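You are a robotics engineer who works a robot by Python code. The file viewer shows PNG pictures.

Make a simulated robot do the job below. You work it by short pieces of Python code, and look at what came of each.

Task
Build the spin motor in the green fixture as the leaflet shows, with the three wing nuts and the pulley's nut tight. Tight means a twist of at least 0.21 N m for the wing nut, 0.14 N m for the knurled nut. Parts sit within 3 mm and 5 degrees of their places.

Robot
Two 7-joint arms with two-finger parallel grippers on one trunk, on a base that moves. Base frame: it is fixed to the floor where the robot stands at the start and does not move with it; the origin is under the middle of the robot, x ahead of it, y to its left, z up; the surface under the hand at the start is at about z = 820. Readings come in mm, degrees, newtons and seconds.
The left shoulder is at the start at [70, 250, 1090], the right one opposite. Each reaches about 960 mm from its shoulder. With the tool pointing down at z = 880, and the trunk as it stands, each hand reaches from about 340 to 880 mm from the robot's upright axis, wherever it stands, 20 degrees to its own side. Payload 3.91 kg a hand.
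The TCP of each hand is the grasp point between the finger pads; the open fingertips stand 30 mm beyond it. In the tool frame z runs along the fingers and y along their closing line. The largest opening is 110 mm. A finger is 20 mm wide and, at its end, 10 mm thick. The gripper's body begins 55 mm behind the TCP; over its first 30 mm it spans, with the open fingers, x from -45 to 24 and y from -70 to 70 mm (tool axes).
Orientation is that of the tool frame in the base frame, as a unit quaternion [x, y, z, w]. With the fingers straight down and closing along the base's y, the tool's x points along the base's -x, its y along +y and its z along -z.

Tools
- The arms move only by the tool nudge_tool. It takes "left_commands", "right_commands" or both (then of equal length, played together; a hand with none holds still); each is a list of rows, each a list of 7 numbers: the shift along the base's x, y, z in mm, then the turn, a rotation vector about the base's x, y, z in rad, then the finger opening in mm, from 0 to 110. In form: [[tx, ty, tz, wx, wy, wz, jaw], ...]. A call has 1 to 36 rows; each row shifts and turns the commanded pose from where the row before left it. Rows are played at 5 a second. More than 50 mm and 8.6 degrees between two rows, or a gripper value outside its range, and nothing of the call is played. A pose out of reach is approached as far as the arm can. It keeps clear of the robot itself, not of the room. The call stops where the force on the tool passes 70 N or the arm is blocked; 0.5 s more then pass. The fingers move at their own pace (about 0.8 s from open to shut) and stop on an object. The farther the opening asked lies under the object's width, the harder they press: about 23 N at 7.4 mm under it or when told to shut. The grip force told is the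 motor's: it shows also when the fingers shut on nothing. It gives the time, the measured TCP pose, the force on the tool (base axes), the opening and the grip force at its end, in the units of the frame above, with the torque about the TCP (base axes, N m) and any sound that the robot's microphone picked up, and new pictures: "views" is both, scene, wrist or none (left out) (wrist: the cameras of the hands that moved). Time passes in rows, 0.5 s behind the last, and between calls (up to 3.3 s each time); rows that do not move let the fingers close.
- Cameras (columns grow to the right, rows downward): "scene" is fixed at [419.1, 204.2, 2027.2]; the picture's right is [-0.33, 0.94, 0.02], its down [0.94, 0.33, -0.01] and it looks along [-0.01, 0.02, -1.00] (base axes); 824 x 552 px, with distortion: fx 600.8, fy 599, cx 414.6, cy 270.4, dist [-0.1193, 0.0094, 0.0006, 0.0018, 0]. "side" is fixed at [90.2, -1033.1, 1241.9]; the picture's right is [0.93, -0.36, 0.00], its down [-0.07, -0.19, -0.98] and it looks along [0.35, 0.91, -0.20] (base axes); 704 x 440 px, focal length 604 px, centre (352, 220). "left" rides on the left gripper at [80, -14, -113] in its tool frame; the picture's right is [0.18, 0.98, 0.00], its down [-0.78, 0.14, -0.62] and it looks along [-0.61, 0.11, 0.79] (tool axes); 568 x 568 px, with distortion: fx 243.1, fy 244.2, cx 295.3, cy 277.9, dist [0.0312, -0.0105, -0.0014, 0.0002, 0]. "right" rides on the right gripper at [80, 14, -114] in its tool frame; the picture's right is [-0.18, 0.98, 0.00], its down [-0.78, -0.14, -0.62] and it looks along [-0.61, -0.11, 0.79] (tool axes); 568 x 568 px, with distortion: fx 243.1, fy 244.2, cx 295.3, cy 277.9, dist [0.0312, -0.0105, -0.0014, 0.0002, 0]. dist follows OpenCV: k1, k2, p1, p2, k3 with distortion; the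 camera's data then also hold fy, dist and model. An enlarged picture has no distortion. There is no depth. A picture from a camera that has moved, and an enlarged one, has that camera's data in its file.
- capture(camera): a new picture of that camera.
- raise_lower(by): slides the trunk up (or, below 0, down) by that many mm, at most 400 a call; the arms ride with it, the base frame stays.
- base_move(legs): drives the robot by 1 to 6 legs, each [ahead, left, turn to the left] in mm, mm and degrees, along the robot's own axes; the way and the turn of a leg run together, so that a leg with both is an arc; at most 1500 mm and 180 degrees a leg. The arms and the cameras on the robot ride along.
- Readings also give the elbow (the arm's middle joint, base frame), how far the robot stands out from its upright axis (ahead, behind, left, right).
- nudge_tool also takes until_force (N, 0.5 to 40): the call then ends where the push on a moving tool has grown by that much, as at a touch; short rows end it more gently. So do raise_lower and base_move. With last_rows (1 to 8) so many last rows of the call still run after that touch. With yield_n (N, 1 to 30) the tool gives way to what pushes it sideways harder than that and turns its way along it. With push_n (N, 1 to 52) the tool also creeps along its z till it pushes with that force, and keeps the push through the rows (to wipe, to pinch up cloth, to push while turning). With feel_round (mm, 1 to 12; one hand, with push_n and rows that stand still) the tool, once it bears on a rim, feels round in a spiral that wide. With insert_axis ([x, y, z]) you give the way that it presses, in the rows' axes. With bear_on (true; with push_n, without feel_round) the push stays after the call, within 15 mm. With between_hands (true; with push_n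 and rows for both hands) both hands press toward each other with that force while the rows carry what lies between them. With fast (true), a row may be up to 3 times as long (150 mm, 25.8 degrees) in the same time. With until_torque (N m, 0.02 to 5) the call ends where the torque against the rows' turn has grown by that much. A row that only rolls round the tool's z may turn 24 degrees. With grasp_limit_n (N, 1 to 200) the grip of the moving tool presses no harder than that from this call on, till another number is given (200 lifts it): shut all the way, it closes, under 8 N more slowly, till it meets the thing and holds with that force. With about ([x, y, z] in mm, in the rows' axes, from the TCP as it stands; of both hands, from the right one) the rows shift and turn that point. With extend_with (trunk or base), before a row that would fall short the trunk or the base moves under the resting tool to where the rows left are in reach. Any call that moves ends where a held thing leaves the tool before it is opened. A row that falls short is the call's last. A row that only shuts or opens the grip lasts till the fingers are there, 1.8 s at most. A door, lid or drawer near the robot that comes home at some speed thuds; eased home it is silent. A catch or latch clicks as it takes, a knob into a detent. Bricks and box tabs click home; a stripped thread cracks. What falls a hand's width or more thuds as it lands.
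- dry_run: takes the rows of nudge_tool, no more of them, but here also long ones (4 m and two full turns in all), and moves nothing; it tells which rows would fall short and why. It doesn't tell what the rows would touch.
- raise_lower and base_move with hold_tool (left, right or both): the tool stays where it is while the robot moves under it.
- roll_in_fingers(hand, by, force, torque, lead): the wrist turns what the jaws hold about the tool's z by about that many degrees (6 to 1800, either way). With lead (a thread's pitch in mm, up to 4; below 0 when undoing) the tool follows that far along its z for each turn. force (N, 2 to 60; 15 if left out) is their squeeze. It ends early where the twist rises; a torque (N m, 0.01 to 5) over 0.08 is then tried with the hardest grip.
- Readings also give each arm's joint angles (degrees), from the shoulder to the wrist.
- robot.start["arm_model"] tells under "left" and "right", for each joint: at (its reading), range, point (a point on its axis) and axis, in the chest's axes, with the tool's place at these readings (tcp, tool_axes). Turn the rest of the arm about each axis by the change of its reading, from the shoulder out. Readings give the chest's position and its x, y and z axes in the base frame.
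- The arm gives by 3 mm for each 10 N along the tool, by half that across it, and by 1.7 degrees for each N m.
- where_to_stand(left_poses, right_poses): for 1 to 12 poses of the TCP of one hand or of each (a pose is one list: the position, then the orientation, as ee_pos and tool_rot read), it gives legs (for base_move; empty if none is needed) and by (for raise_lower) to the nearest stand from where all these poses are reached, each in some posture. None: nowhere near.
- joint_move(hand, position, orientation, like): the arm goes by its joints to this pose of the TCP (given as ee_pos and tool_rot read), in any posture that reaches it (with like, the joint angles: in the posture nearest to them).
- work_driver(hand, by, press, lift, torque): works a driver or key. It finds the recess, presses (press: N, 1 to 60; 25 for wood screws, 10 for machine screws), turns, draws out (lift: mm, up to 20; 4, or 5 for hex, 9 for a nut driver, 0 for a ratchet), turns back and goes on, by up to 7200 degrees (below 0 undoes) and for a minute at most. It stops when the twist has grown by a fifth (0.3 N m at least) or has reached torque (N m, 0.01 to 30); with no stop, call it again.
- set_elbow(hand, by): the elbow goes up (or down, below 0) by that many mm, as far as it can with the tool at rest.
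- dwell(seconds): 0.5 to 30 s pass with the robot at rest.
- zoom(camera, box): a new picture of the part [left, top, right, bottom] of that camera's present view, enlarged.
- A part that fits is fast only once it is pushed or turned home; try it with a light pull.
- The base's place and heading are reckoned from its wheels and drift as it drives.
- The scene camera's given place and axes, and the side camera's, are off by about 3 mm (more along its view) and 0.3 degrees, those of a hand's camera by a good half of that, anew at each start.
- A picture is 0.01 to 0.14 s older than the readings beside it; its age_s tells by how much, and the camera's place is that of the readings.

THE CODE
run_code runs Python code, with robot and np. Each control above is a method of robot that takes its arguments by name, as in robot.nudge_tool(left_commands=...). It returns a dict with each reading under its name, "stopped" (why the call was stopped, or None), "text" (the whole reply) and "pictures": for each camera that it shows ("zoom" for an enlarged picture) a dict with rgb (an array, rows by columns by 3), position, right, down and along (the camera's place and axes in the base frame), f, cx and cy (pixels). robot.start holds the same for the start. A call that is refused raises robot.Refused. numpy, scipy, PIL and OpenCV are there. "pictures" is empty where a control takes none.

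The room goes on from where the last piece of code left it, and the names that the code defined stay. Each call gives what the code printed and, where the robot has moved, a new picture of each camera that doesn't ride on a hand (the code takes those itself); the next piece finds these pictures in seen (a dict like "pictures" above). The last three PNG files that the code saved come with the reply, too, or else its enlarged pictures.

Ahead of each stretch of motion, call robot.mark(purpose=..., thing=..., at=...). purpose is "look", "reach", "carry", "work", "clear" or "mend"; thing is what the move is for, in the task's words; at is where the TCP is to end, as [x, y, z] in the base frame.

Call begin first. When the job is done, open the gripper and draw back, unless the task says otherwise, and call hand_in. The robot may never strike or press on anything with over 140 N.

Request:
begin()

```text
The code runs in /workdir/runs/start0.
time_s: 0.0
left_ee_pos: [428.8, 552.3, 1155.0]
left_tool_rot: [-0.001, 1.0, -0.001, -0.001]
left_ft_force: [0.6, 0.2, 0.1]
left_moment: [0.02, 0.01, -0.04]
left_finger_gap: 109.9
left_grip_force: 0.0
left_joint angles: [4.0, 110.8, 16.0, 98.8, 114.5, -105.4, 14.3]
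left_elbow: [79.0, 621.0, 1240.7]
right_ee_pos: [501.6, 12.1, 1100.7]
right_tool_rot: [0.001, 1.0, 0.0, 0.0]
right_ft_force: [-0.7, 0.0, 0.0]
right_moment: [-0.03, 0.0, 0.03]
right_finger_gap: 110.0
right_grip_force: 0.0
right_joint angles: [96.0, 13.3, -66.5, 96.9, -80.5, 113.8, -93.2]
right_elbow: [461.0, -324.1, 1137.0]
trunk travel left (down, up): [-525.0, 415.0]
robot x, y, heading: [-0.7, 2.5, 0.0]
stands out: [547.0, 290.0, 699.0, 396.0]
chest position: [1.9, 0.9, 1090.2]
chest axes: [[1.0, 0.0, -0.0016], [0.0, 1.0, -0.0009], [0.0016, 0.0009, 1.0]]
at 0 s; pictures: scene, side
```

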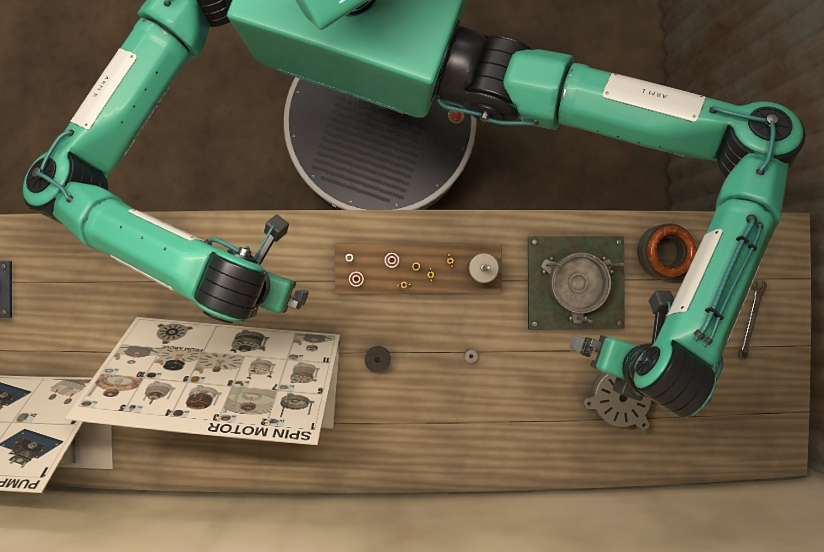

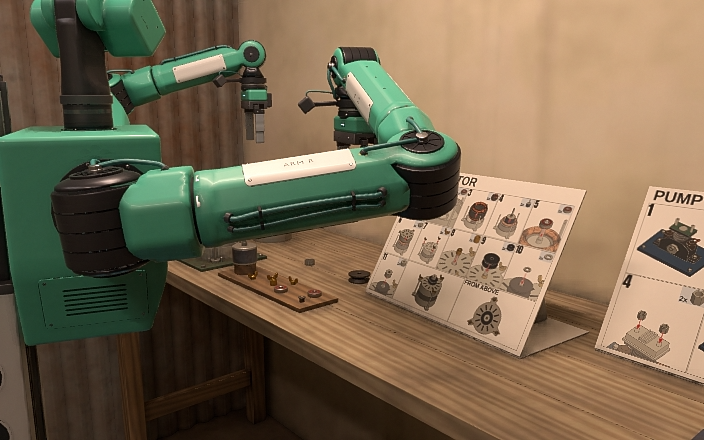

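```python
from PIL import Image
import os
print(os.getcwd())
def save(p,name):
    Image.fromarray(np.asarray(p['rgb'] if isinstance(p,dict) else p).astype(np.uint8)).save(name)
r=robot.zoom(camera='scene',box=[60,305,350,455])
z=r['pictures']['zoom']; print(z['rgb'].shape, {k:v for k,v in z.items() if k!='rgb'})
save(np.rot90(z['rgb'],2),'leaf_scene.png')
r=robot.zoom(camera='side',box=[360,165,600,365])
save(r['pictures']['zoom'],'leaf_side.png')
print(r['text'])
print(robot.start.keys())
```

```text
/workdir/runs/start0
(549, 824, 3) {'position': array([ 419.1,  204.2, 2027.2]), 'right': array([-0.3318,  0.9431,  0.0199]), 'down': array([ 0.9433,  0.332 , -0.0068]), 'along': array([-0.013 ,  0.0165, -0.9998]), 'f': 1582.5, 'cx': 994.4, 'cy': -30.3, 'age_s': 0.047}
2.20 times; it has an f, cx and cy of its own
dict_keys(['stopped', 'text', 'time_s', 'left_ee_pos', 'left_tool_rot', 'left_ft_force', 'left_moment', 'left_finger_gap', 'left_grip_force', 'left_joint angles', 'left_elbow', 'right_ee_pos', 'right_tool_rot', 'right_ft_force', 'right_moment', 'right_finger_gap', 'right_grip_force', 'right_joint angles', 'right_elbow', 'trunk travel left (down, up)', 'robot x, y, heading', 'stands out', 'chest position', 'chest axes', 'pictures', 'arm_model'])
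at 0 s; pictures: leaf_scene.png, leaf_side.png
```

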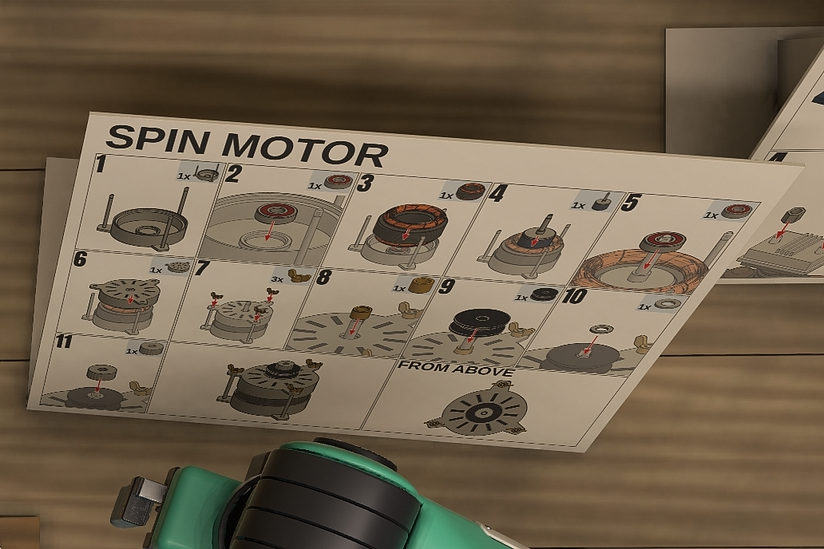

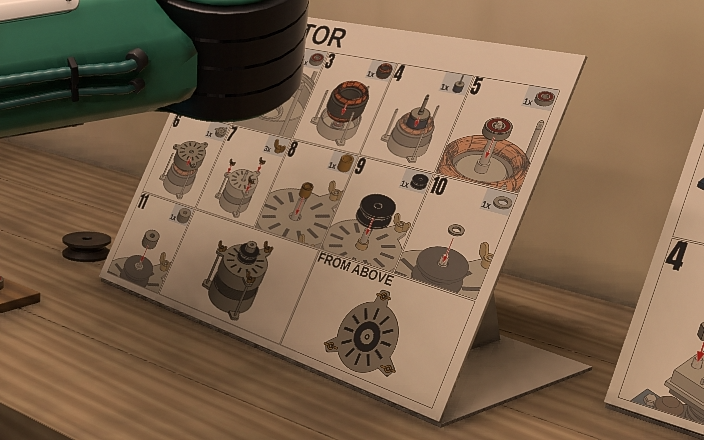

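```python
def zz(cam,box,name,rot=0):
    r=robot.zoom(camera=cam,box=box); z=r['pictures']['zoom']
    save(np.rot90(z['rgb'],rot),name); return z
zz('scene',[220,370,330,440],'a.png',2)
zz('scene',[140,365,250,435],'b.png',2)
zz('scene',[65,360,175,430],'c.png',2)
```

```text
at 0 s; pictures: a.png, b.png, c.png
```

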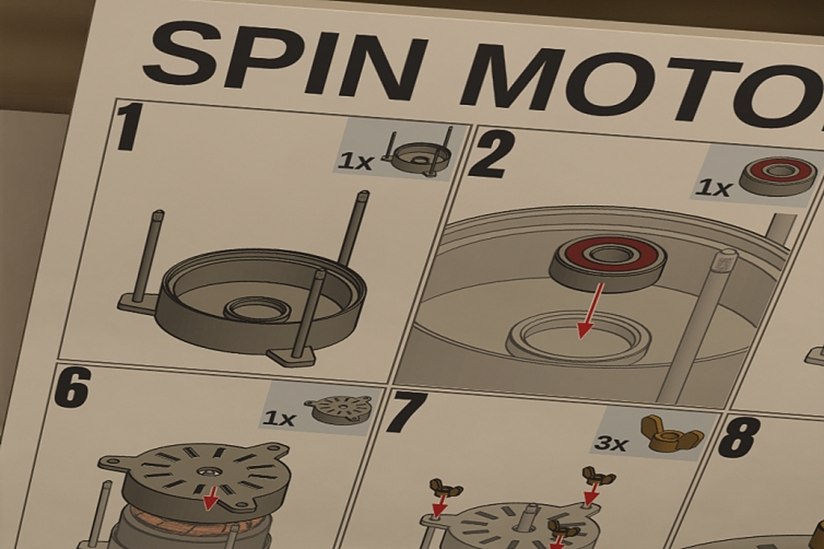

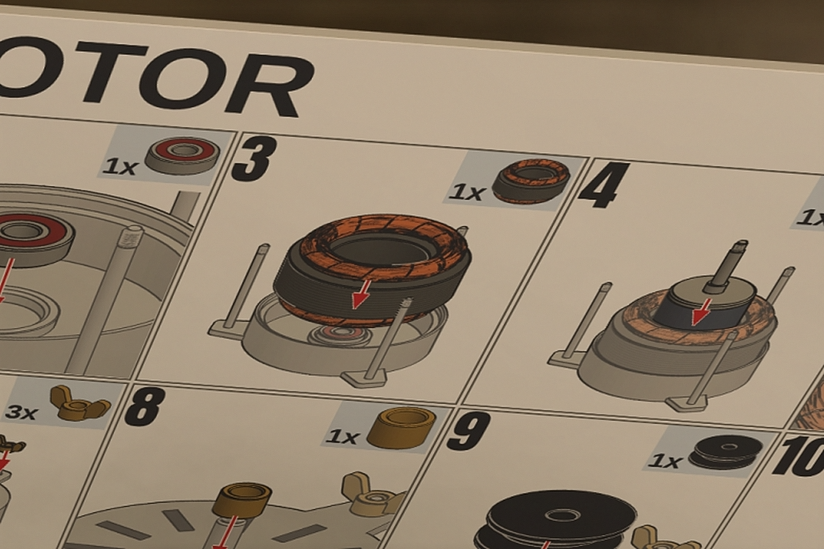

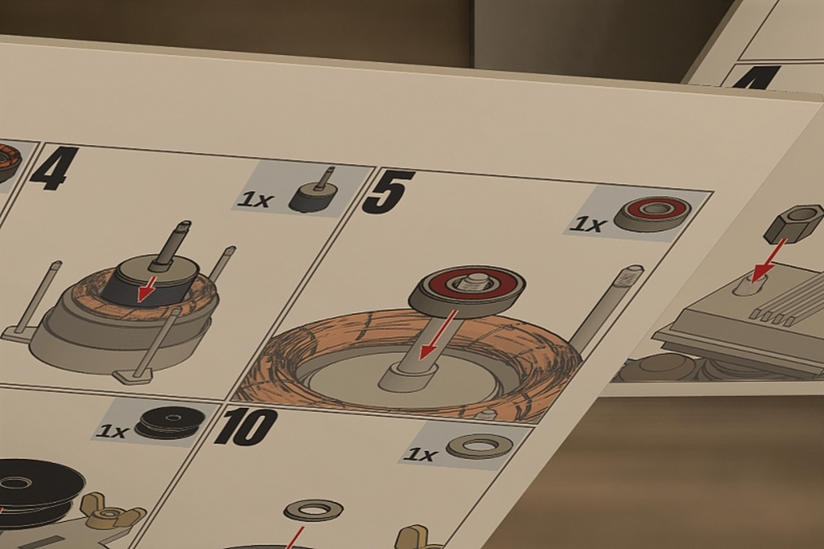

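```python
zz('scene',[225,320,345,400],'a.png',2)
zz('scene',[150,315,270,395],'b.png',2)
zz('scene',[85,310,205,390],'c.png',2)
```

```text
at 0 s; pictures: a.png, b.png, c.png
```

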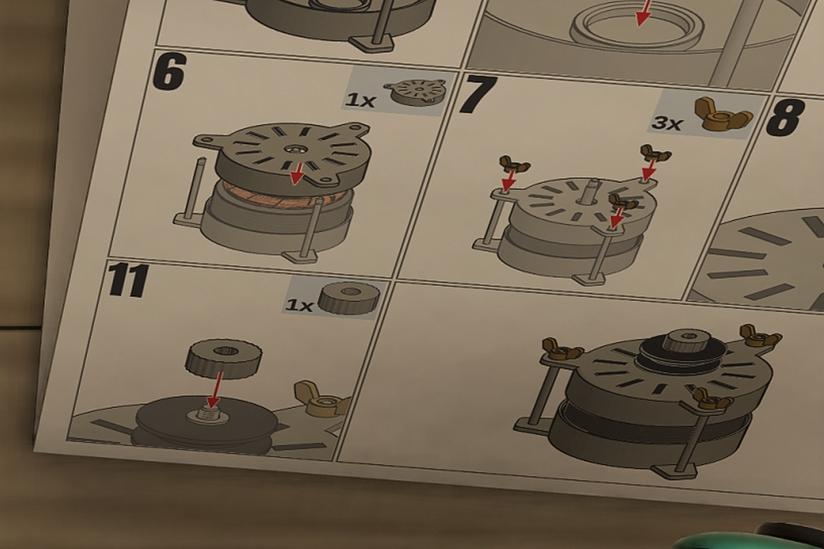

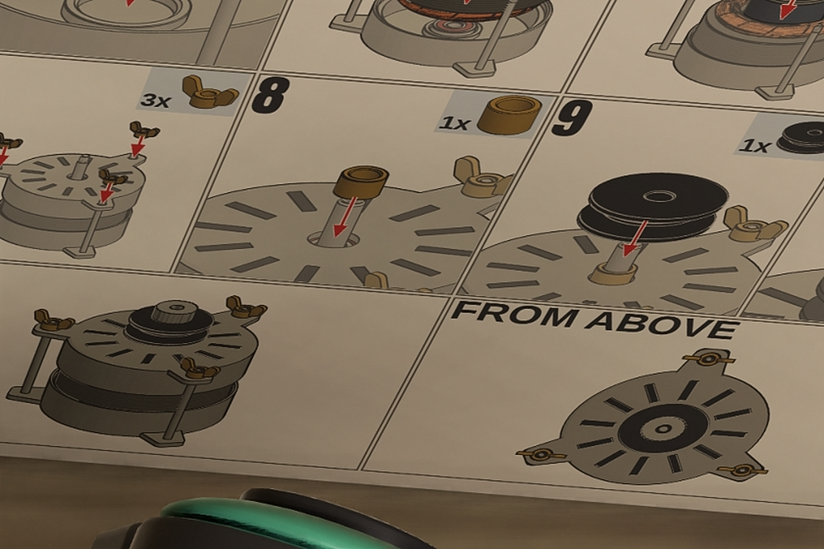

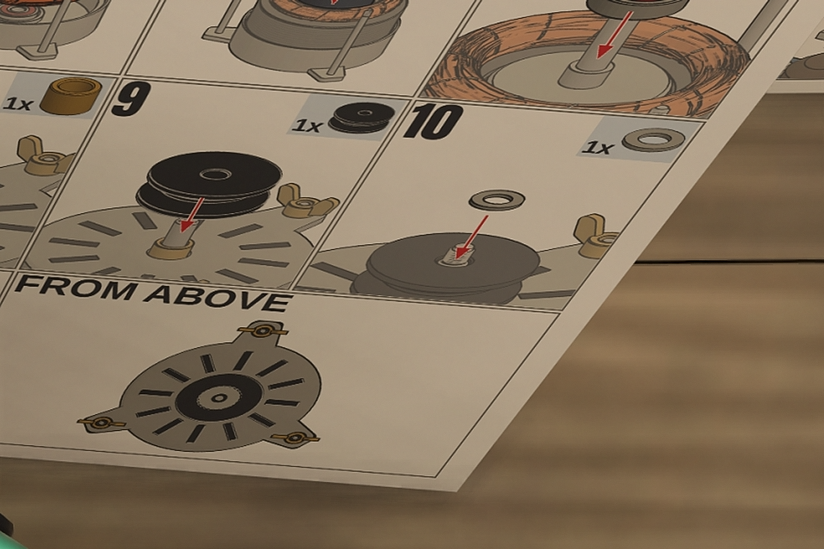

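```python
zz('scene',[325,225,515,385],'a.png',0)
zz('scene',[515,215,715,345],'b.png',0)
zz('scene',[560,330,700,440],'c.png',0)
```

```text
at 0 s; pictures: a.png, b.png, c.png
```

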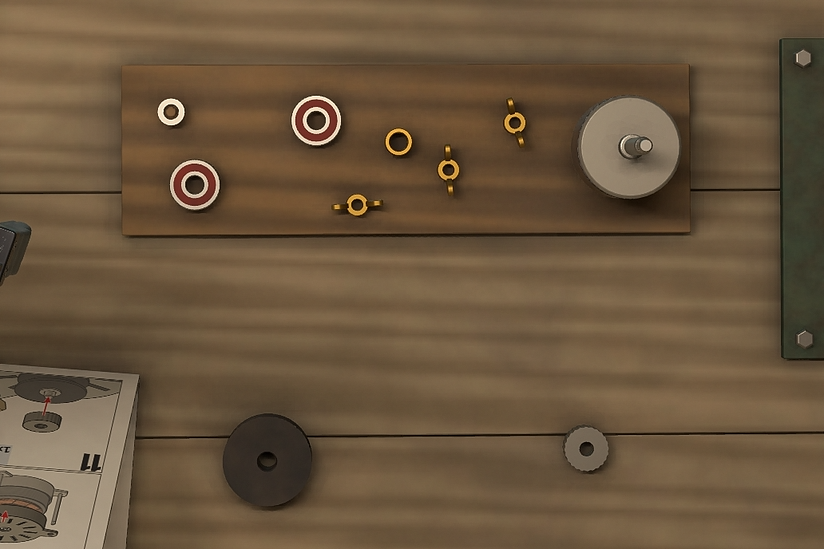

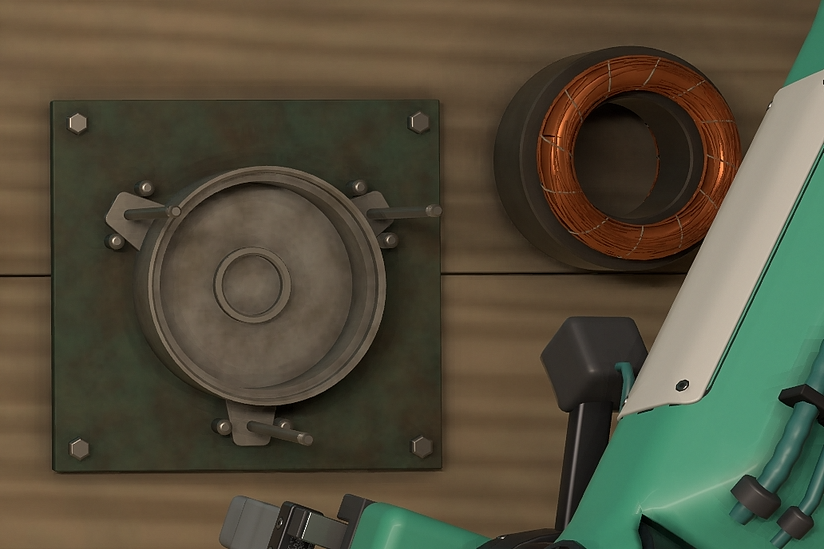

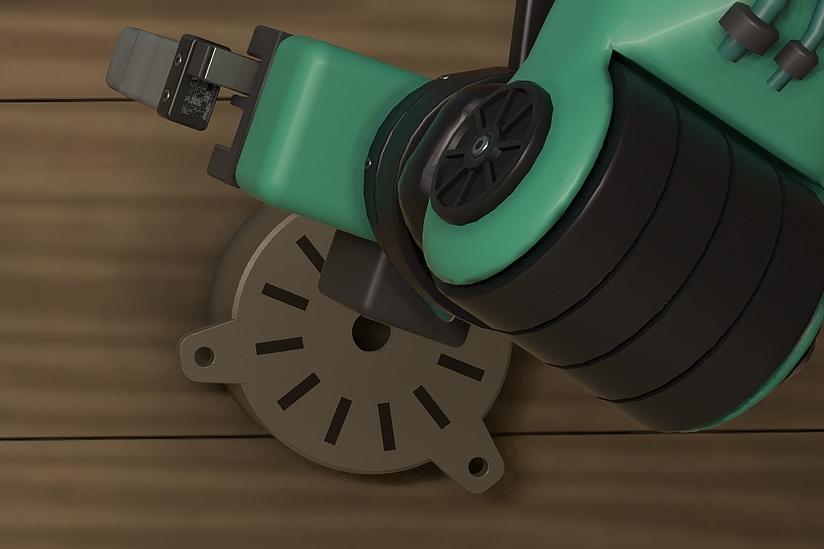

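```python
for c in ['left','right']:
    r=robot.capture(camera=c); p=r['pictures'][c]
    print({k:v for k,v in p.items() if k!='rgb'})
    save(p,c+'.png')
    globals()['P0_'+c]=p
print({k:v for k,v in robot.start['pictures']['scene'].items() if k!='rgb'})
zz('side',[150,215,390,335],'c.png')
print(robot.start['arm_model'])
```

```text
{'position': array([ 350.1,  538.8, 1268. ]), 'right': array([-0.178 ,  0.9841, -0.001 ]), 'down': array([0.7761, 0.141 , 0.6146]), 'along': array([ 0.605 ,  0.1087, -0.7888]), 'f': 243.1, 'cx': 295.3, 'cy': 277.9, 'fy': 244.2, 'dist': array([ 0.0312, -0.0105, -0.0014,  0.0002,  0.    ]), 'model': 'radial', 'age_s': 0.035}
{'position': array([ 422.1,   27.3, 1214.4]), 'right': array([ 0.178,  0.984, -0.002]), 'down': array([ 0.7765, -0.1393,  0.6144]), 'along': array([ 0.6044, -0.1109, -0.7889]), 'f': 243.1, 'cx': 295.3, 'cy': 277.9, 'fy': 244.2, 'dist': array([ 0.0312, -0.0105, -0.0014,  0.0002,  0.    ]), 'model': 'radial', 'age_s': 0.055}
{'position': array([ 419.1,  204.2, 2027.2]), 'right': array([-0.3318,  0.9431,  0.0199]), 'down': array([ 0.9433,  0.332 , -0.0068]), 'along': array([-0.013 ,  0.0165, -0.9998]), 'f': 600.8, 'cx': 414.6, 'cy': 270.4, 'fy': 599.0, 'dist': array([-0.1193,  0.0094,  0.0006,  0.0018,  0.    ]), 'model': 'radial', 'age_s': 0.047}
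{'left': {'at': [3.99, 110.79, 15.97, 98.77, 114.48, -105.36, 14.33], 'range': [[-66.0, 170.0], [-23.0, 147.0], [-147.0, 147.0], [2.0, 144.0], [-164.0, 164.0], [-115.0, 115.0], [-172.0, 172.0]], 'point': [[68.3, 173.4, -0.7], [68.3, 249.0, -0.6], [65.3, 361.2, 42.0], [77.0, 620.9, 147.9], [189.9, 610.7, 187.5], [424.8, 550.5, 254.6], [424.9, 550.6, 199.6]], 'axis': [[0.0, -1.0, -0.0009], [0.9975, -0.0001, 0.0711], [0.0252, -0.9345, -0.3549], [0.3383, 0.3421, -0.8767], [-0.9336, 0.2392, -0.2669], [-0.2479, -0.9688, -0.0011], [-0.0022, -0.0006, 1.0]], 'slides': [False, False, False, False, False, False, False], 'tcp': [425.2, 550.6, 64.6], 'tool_axes': [[-1.0, 0.0005, -0.0022], [0.0005, 1.0, 0.0006], [0.0022, 0.0006, -1.0]]}, 'right': {'at': [96.0, 13.32, -66.45, 96.91, -80.51, 113.84, -93.19], 'range': [[-66.0, 170.0], [-23.0, 147.0], [-147.0, 147.0], [2.0, 144.0], [-164.0, 164.0], [-115.0, 115.0], [-172.0, 172.0]], 'point': [[68.3, -175.4, -1.0], [68.3, -251.0, -1.1], [184.4, -278.6, 11.3], [458.7, -325.3, 48.5], [484.2, -219.7, 99.6], [496.8, 10.0, 201.5], [496.9, 10.1, 146.5]], 'axis': [[0.0, -1.0, -0.0009], [0.106, 0.0009, -0.9944], [0.9676, -0.2305, 0.103], [-0.1887, -0.3896, 0.9014], [0.0501, 0.9129, 0.405], [-0.9984, 0.0557, -0.0021], [0.0021, 0.0008, -1.0]], 'slides': [False, False, False, False, False, False, False], 'tcp': [497.2, 10.2, 11.5], 'tool_axes': [[-1.0, 0.0, -0.0021], [0.0, 1.0, 0.0008], [0.0021, 0.0008, -1.0]]}}
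at 0 s; pictures: left.png, right.png, c.png
```

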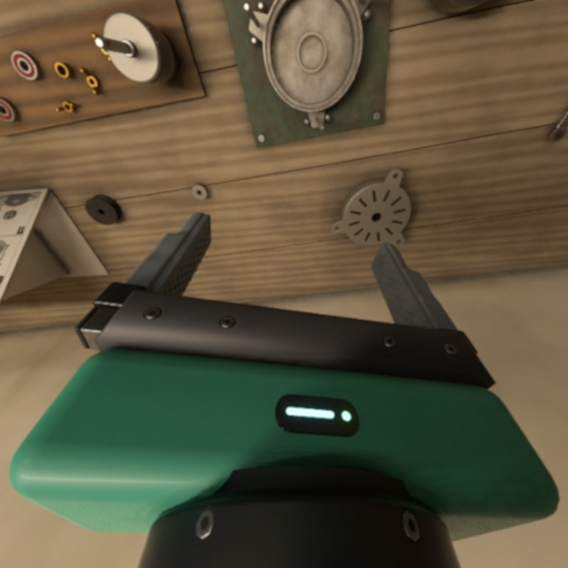

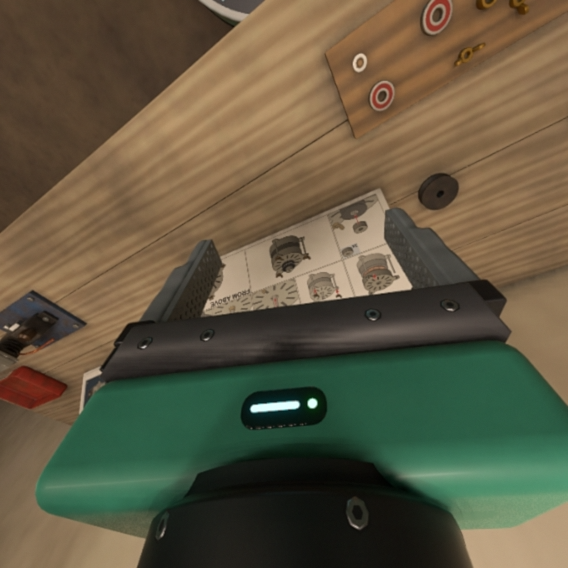

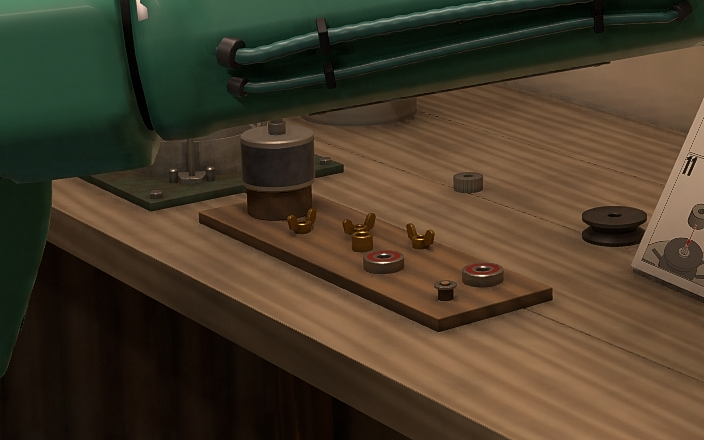

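```python
import cv2
from scipy.spatial.transform import Rotation as Rot
from scipy.optimize import least_squares
np.set_printoptions(precision=2,suppress=True,linewidth=150)
def camR(p):
    M=np.array([p['right'],p['down'],p['along']],float)
    u,s,vt=np.linalg.svd(M); return u@vt
def ray(p,u,v):
    fx=p['f']; fy=p.get('fy',fx)
    if p.get('dist') is not None and np.any(p.get('dist')):
        K=np.array([[fx,0,p['cx']],[0,fy,p['cy']],[0,0,1]])
        x,y=cv2.undistortPoints(np.array([[[u,v]]],float),K,np.array(p['dist'],float))[0,0]
    else:
        x,y=(u-p['cx'])/fx,(v-p['cy'])/fy
    d=camR(p).T@np.array([x,y,1.]); return np.array(p['position'],float),d/np.linalg.norm(d)
def onz(p,u,v,z):
    o,d=ray(p,u,v); return o+d*(z-o[2])/d[2]
def proj(p,X):
    X=np.atleast_2d(np.array(X,float)); c=(X-np.array(p['position']))@camR(p).T
    x=c[:,0]/c[:,2]; y=c[:,1]/c[:,2]
    if p.get('dist') is not None:
        k1,k2,p1,p2,k3=p['dist']; r2=x*x+y*y; g=1+k1*r2+k2*r2*r2+k3*r2**3
        x,y=x*g+2*p1*x*y+p2*(r2+2*x*x), y*g+p1*(r2+2*y*y)+2*p2*x*y
    o=np.stack([p['f']*x+p['cx'],p.get('fy',p['f'])*y+p['cy']],1)
    return o[0] if len(o)==1 else o
def tri(obs):
    A=np.zeros((3,3));b=np.zeros(3);R=[]
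    for p,u,v in obs:
        o,d=ray(p,u,v); M=np.eye(3)-np.outer(d,d); A+=M;b+=M@o;R.append((o,M))
    X=np.linalg.solve(A,b); return X,np.array([np.linalg.norm(M@(X-o)) for o,M in R])
S1=zz('scene',[330,230,430,300],'a.png')
S2=zz('scene',[410,230,510,300],'b.png')
S3=zz('scene',[522,232,642,332],'c.png')
for s in (S1,S2,S3): print(s['f'],s['cx'],s['cy'],s['rgb'].shape)
```

```text
4684.8 683.1 317.1 (549, 824, 3)
4684.8 57.1 317.1 (549, 824, 3)
3234.7 -500.3 211.1 (549, 824, 3)
at 0 s; pictures: a.png, b.png, c.png
```

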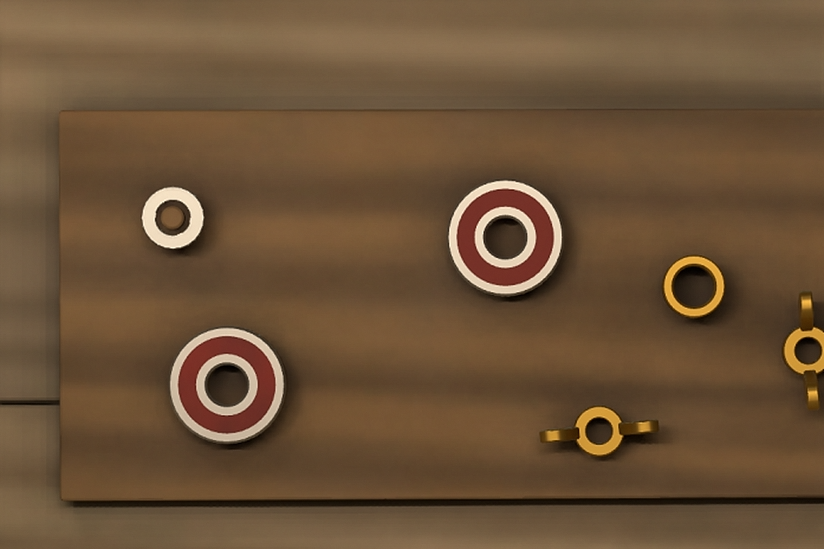

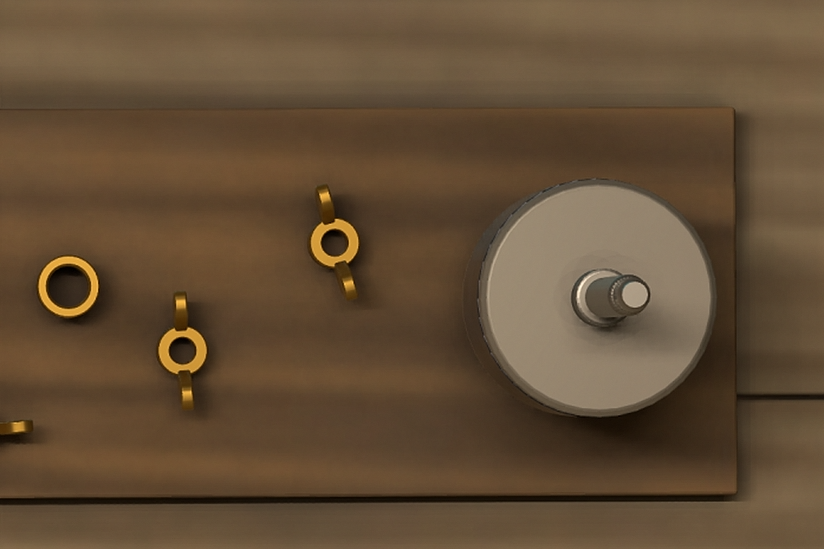

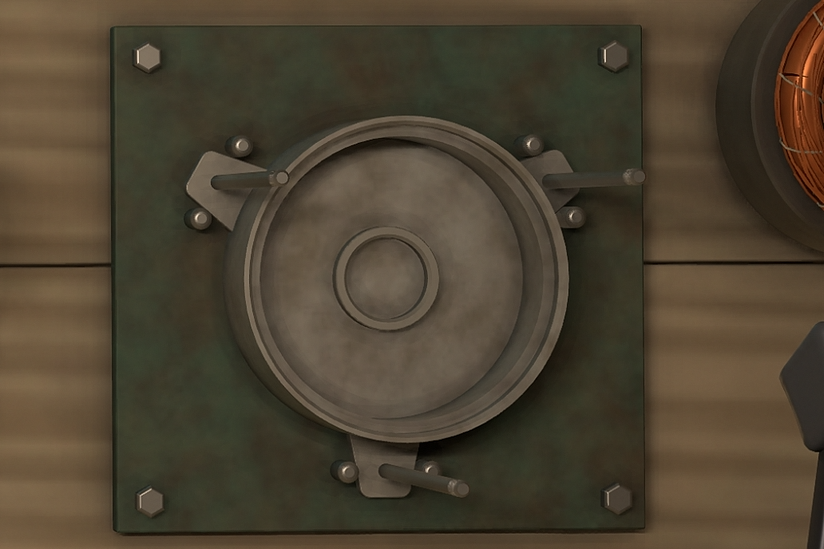

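```python
D1=zz('side',[215,235,345,318],'a.png')
L1=zz('left',[210,0,400,160],'b.png')
L2=zz('left',[0,0,210,160],'c.png')
for s in (D1,L1,L2): print(s['f'],s['cx'],s['cy'],s['rgb'].shape)
```

```text
3204.3 733.7 -79.5 (440, 704, 3)
735.3 255.1 866.3 (568, 568, 3)
659.9 793.8 803.2 (568, 568, 3)
at 0 s; pictures: a.png, b.png, c.png
```

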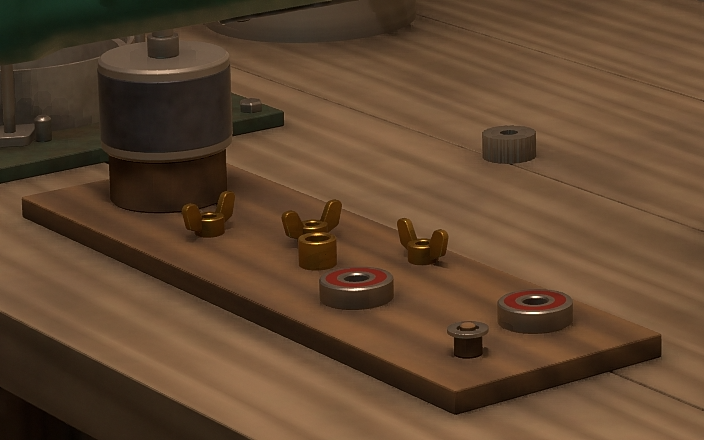

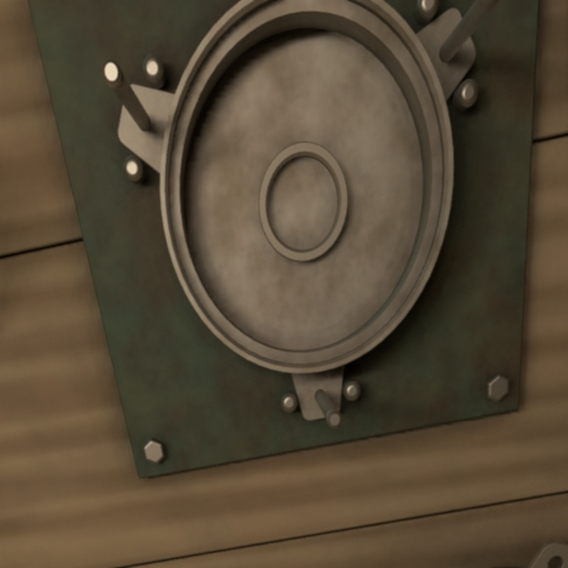

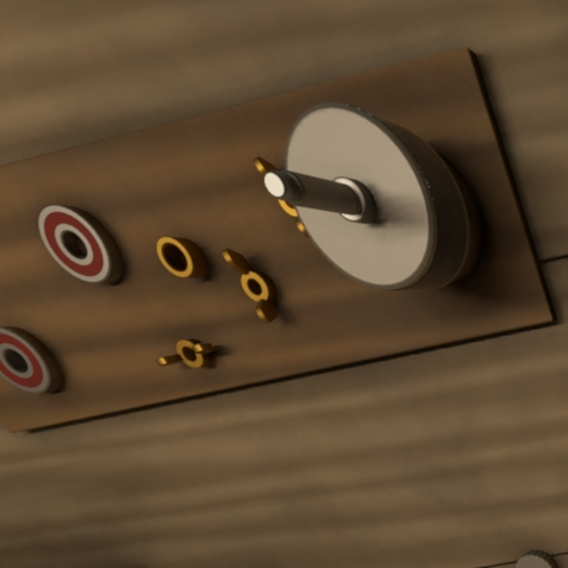

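```python
R1=zz('right',[310,0,540,230],'a.png')
def T(name,obs):
    X,e=tri(obs); print(name,X,e); return X
T('bearA',[(S1,505.5,237.5),(D1,356.5,277),(L2,74,243)])
T('bearA sc+side',[(S1,505.5,237.5),(D1,356.5,277)])
T('bearA sc+L',[(S1,505.5,237.5),(L2,74,243)])
T('bearB',[(S1,227,384),(D1,535,300),(L2,14,360)])
T('washer',[(S1,172.5,217.5),(D1,467.5,328)])
T('spacer',[(S1,694,286),(D1,317.5,238),(L2,175,256.5)])
T('wn1',[(S1,599,430),(D1,424,244),(L2,189,353)])
T('wn2',[(S2,182,350),(D1,314,224),(L2,255,286)])
T('wn3',[(S2,334,242),(D1,209,217)])
T('shaft tip',[(S2,635,294),(L2,274.5,184)])
T('rotor top',[(S2,599,297),(L2,360,195),(D1,164,56)])
T('board c1',[(S1,60,111),(D1,455,393)])
T('board c2',[(S1,61,499),(D1,661,336)])
T('board c3',[(S2,734,108),(D1,22,198),(L2,468,48)])
T('seat',[(S3,387.5,277.5),(L1,303.5,201.5)])
T('stud1 top',[(S3,282,177),(L1,112,72)])
T('stud3 top',[(S3,461,489),(L1,334,420)])
T('stud1 bot',[(S3,217,182),(L1,145,125)])
T('bolt',[(S3,151,501),(L1,153,451),(D1,251,102)])
T('bolt',[(S3,618,498),(L1,498,388)])
```

```text
bearA [396.91 177.49 835.47] [3.91 2.95 2.44]
bearA sc+side [396.76 175.32 837.83] [2.86 2.86]
bearA sc+L [398.33 174.19 827.48] [1.05 1.05]
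bearB [455.73 122.95 836.22] [3.51 3.17 1.95]
washer [419.75  94.38 839.46] [3.15 3.15]
spacer [393.01 226.95 837.87] [3.84 2.93 2.56]
wn1 [435.89 216.13 833.85] [3.46 2.75 2.29]
wn2 [399.01 260.03 833.66] [3.8  2.59 2.8 ]
wn3 [359.59 284.63 835.83] [2.61 2.61]
shaft tip [354.69 347.17 940.15] [0.55 0.55]
rotor top [353.46 349.23 890.71] [4.28 3.45 2.28]
board c1 [403.69  57.2  828.03] [3.11 3.11]
board c2 [497.06  90.55 827.98] [3.12 3.12]
board c3 [292.51 374.92 824.42] [4.7  2.54 3.58]
seat [312.66 555.14 790.43] [1.08 1.08]
stud1 top [300.48 478.49 895.94] [1.28 1.28]
stud3 top [386.03 580.2  882.11] [2.54 2.54]
stud1 bot [300.96 478.73 800.3 ] [0.94 0.94]
bolt [423.83 493.26 827.49] [4.68 3.82 2.1 ]
bolt [365.26 684.47 752.07] [3.8 3.8]
at 0 s; pictures: a.png
```

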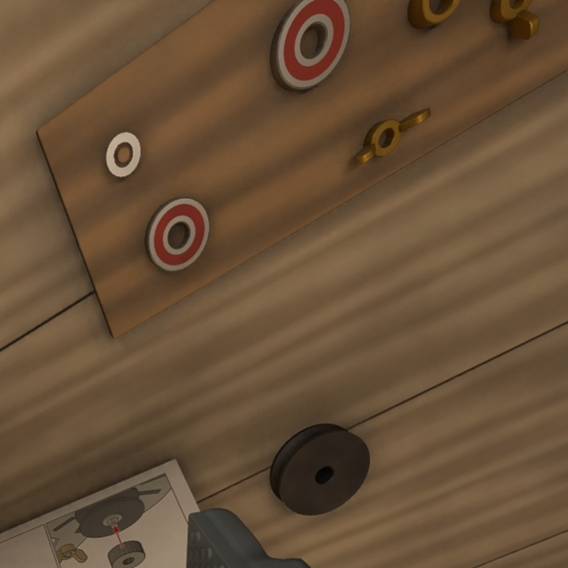

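```python
L3=zz('left',[322,160,422,260],'a.png')
S4=zz('scene',[625,212,715,292],'b.png')
D2=zz('side',[160,215,330,290],'c.png')
for s in (L3,S4,D2): print(s['f'],s['cx'],s['cy'],s['rgb'].shape)
S5=zz('scene',[560,330,700,440],'/tmp/x.png');print(S5['f'])
S6=zz('scene',[350,310,500,400],'/tmp/y.png');print(S6['f'])
```

```text
1392.3 -151.5 667.1 (568, 568, 3)
3989.1 -1323.5 401.8 (549, 824, 3)
2503.1 795.1 85.4 (440, 704, 3)
2839.5
3276.6
at 0 s; pictures: c.png, x.png, y.png
```

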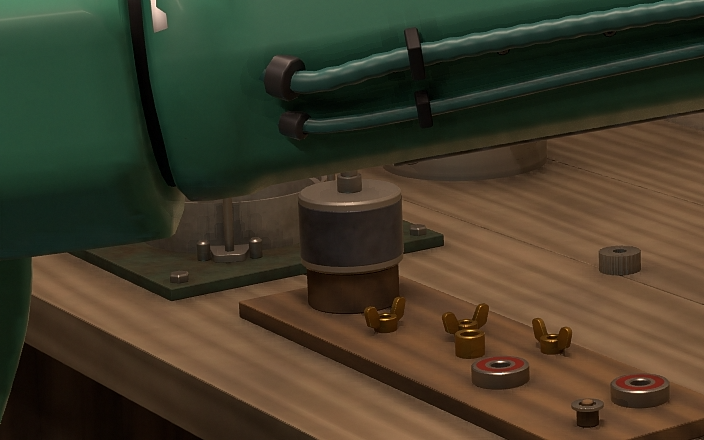

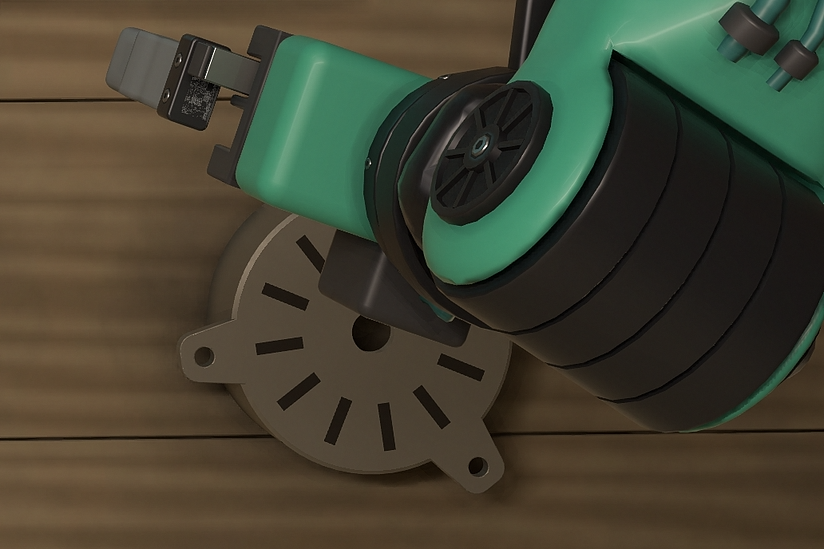

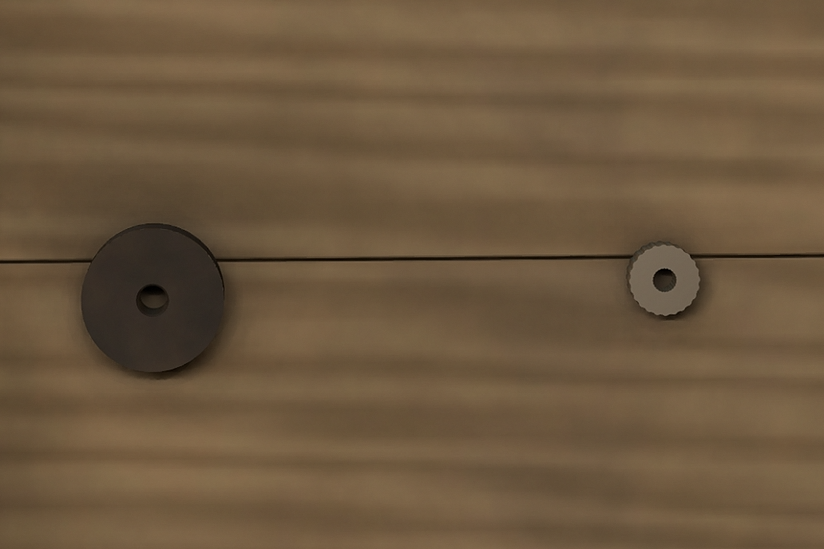

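```python
save(L3,'a.png'); save(S4,'b.png')
print('cover',onz(S5,371,333,850),onz(S5,204,356,850),onz(S5,478,466,850), np.linalg.norm(onz(S5,233,333,850)-onz(S5,512,333,850)))
print('pulley',onz(S6,152,299,838),np.linalg.norm(onz(S6,81,299,838)-onz(S6,224,299,838)))
print('knurl',onz(S6,665,280,831),np.linalg.norm(onz(S6,629,280,831)-onz(S6,701,280,831)))
print('seat',onz(S3,387.5,277.5,838),'shell',np.linalg.norm(onz(S3,243,278,858)-onz(S3,568,278,858)))
for n,(a,b) in dict(s1=((217,182),(282,177)),s2=((548,181),(636,177)),s3=((385,471),(461,489))).items():
    B=onz(S3,*a,831)
    f=lambda z:(onz(S3,*b,z[0])-B)[:2]
    s=least_squares(f,[900.]); print(n,B,s.x,s.fun)
```

```text
cover [507.65 703.99 850.  ] [539.66 640.96 850.  ] [545.21 764.72 850.  ] 117.18930255080248
pulley [595.43 213.24 838.  ] 51.74192371534752
knurl [528.27 387.85 831.  ] 26.369738741183525
seat [317.8  541.63 838.  ] shell 118.82591376656663
s1 [304.84 471.81 831.  ] [923.36] [-0.24 -0.1 ]
s2 [263.36 588.46 831.  ] [919.28] [0.04 0.02]
s3 [385.39 566.48 831.  ] [919.85] [-0.35 -0.03]
at 0 s; pictures: a.png, b.png
```

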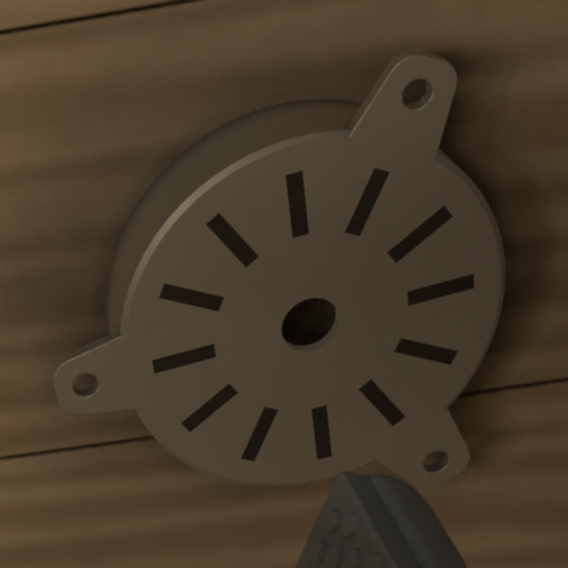

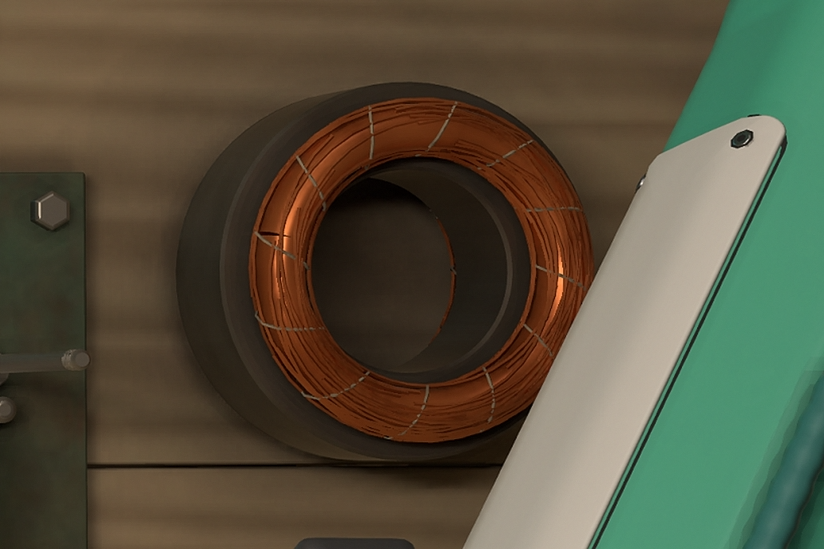

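```python
LOG=[]
def st(r,hand='left',full=False):
    global ST
    ST=r
    q=np.array(r[hand+'_tool_rot']); Rm=Rot.from_quat(q).as_matrix()
    yaw=np.degrees(np.arctan2(-Rm[1,0],-Rm[0,0]))
    print('t',r['time_s'],'stop',r['stopped'],'pos',np.array(r[hand+'_ee_pos']),'yaw %.2f'%yaw,'zax',np.round(Rm[:,2],4).tolist(),'F',np.array(r[hand+'_ft_force']),'M',np.array(r[hand+'_moment']),'gap',r[hand+'_finger_gap'],'grip',r[hand+'_grip_force'])
    if full: print(r['text'])
    LOG.append({k:v for k,v in r.items() if k!='pictures'})
robot.mark(purpose='reach',thing='first bearing',at=[397,175,862])
r=robot.raise_lower(by=130,hold_tool='left'); st(r,full=True)
D3=zz('side',[165,185,305,280],'a.png')
```

```text
t 2.7 stop None pos [ 429.1  552.1 1154.6] yaw 0.11 zax [-0.002, -0.004, -1.0] F [ 0.  -0.5 -0.2] M [ 0.01 -0.02 -0.01] gap 109.9 grip 0.0
time_s: 2.7
left_ee_pos: [429.1, 552.1, 1154.6]
left_tool_rot: [-0.001, 1.0, -0.002, -0.001]
left_ft_force: [0.0, -0.5, -0.2]
left_moment: [0.01, -0.02, -0.01]
left_finger_gap: 109.9
left_grip_force: 0.0
left_joint angles: [13.9, 93.3, 3.0, 108.2, 98.6, -104.9, 19.0]
left_elbow: [85.6, 649.1, 1245.9]
right_ee_pos: [501.1, 13.3, 1231.1]
right_tool_rot: [0.001, 1.0, 0.0, 0.0]
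right_ft_force: [0.9, -0.5, -0.4]
right_moment: [-0.02, -0.04, 0.01]
right_finger_gap: 110.0
right_grip_force: 0.1
right_joint angles: [96.1, 13.2, -66.3, 96.6, -80.4, 114.1, -93.3]
right_elbow: [458.8, -323.2, 1266.8]
trunk travel left (down, up): [-655.0, 285.0]
robot x, y, heading: [-0.7, 2.5, 0.0]
stands out: [547.0, 290.0, 719.0, 395.0]
chest position: [3.4, 0.9, 1219.2]
chest axes: [[1.0, 0.0, -0.0016], [0.0, 1.0, -0.0009], [0.0016, 0.0009, 1.0]]
at 3 s; pictures: scene, side, a.png
```

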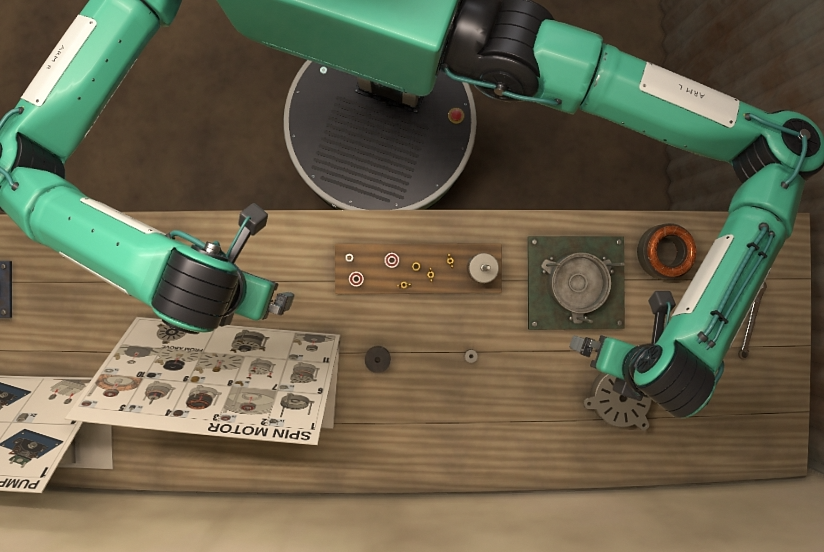

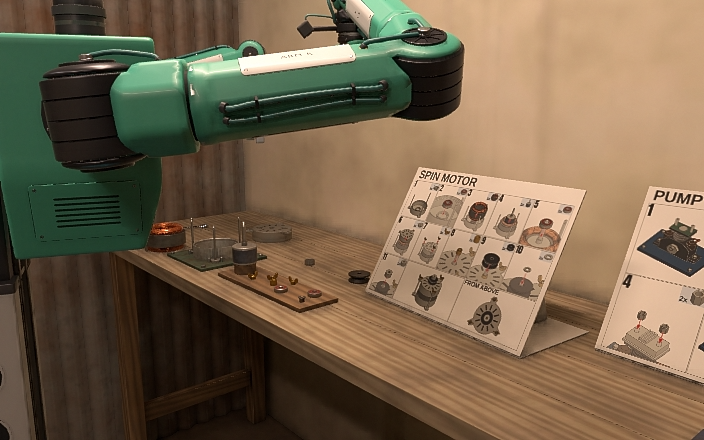

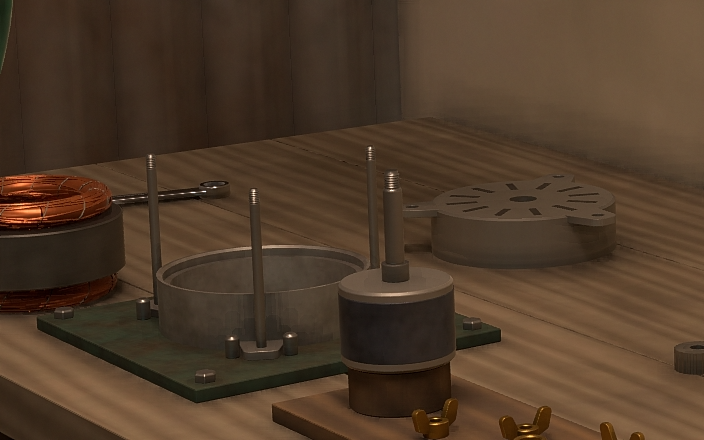

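```python
D4=zz('side',[140,205,257,278],'a.png')
D5=zz('side',[205,205,322,278],'b.png')
D6=zz('side',[270,245,387,318],'c.png')
for s in (D3,D4,D5,D6): print(s['f'],s['cx'],s['cy'])
```

```text
2799.5 893.9 162.1
3637.0 1275.6 90.6
3637.0 884.5 90.6
3637.0 493.4 -150.1
at 3 s; pictures: a.png, b.png, c.png
```

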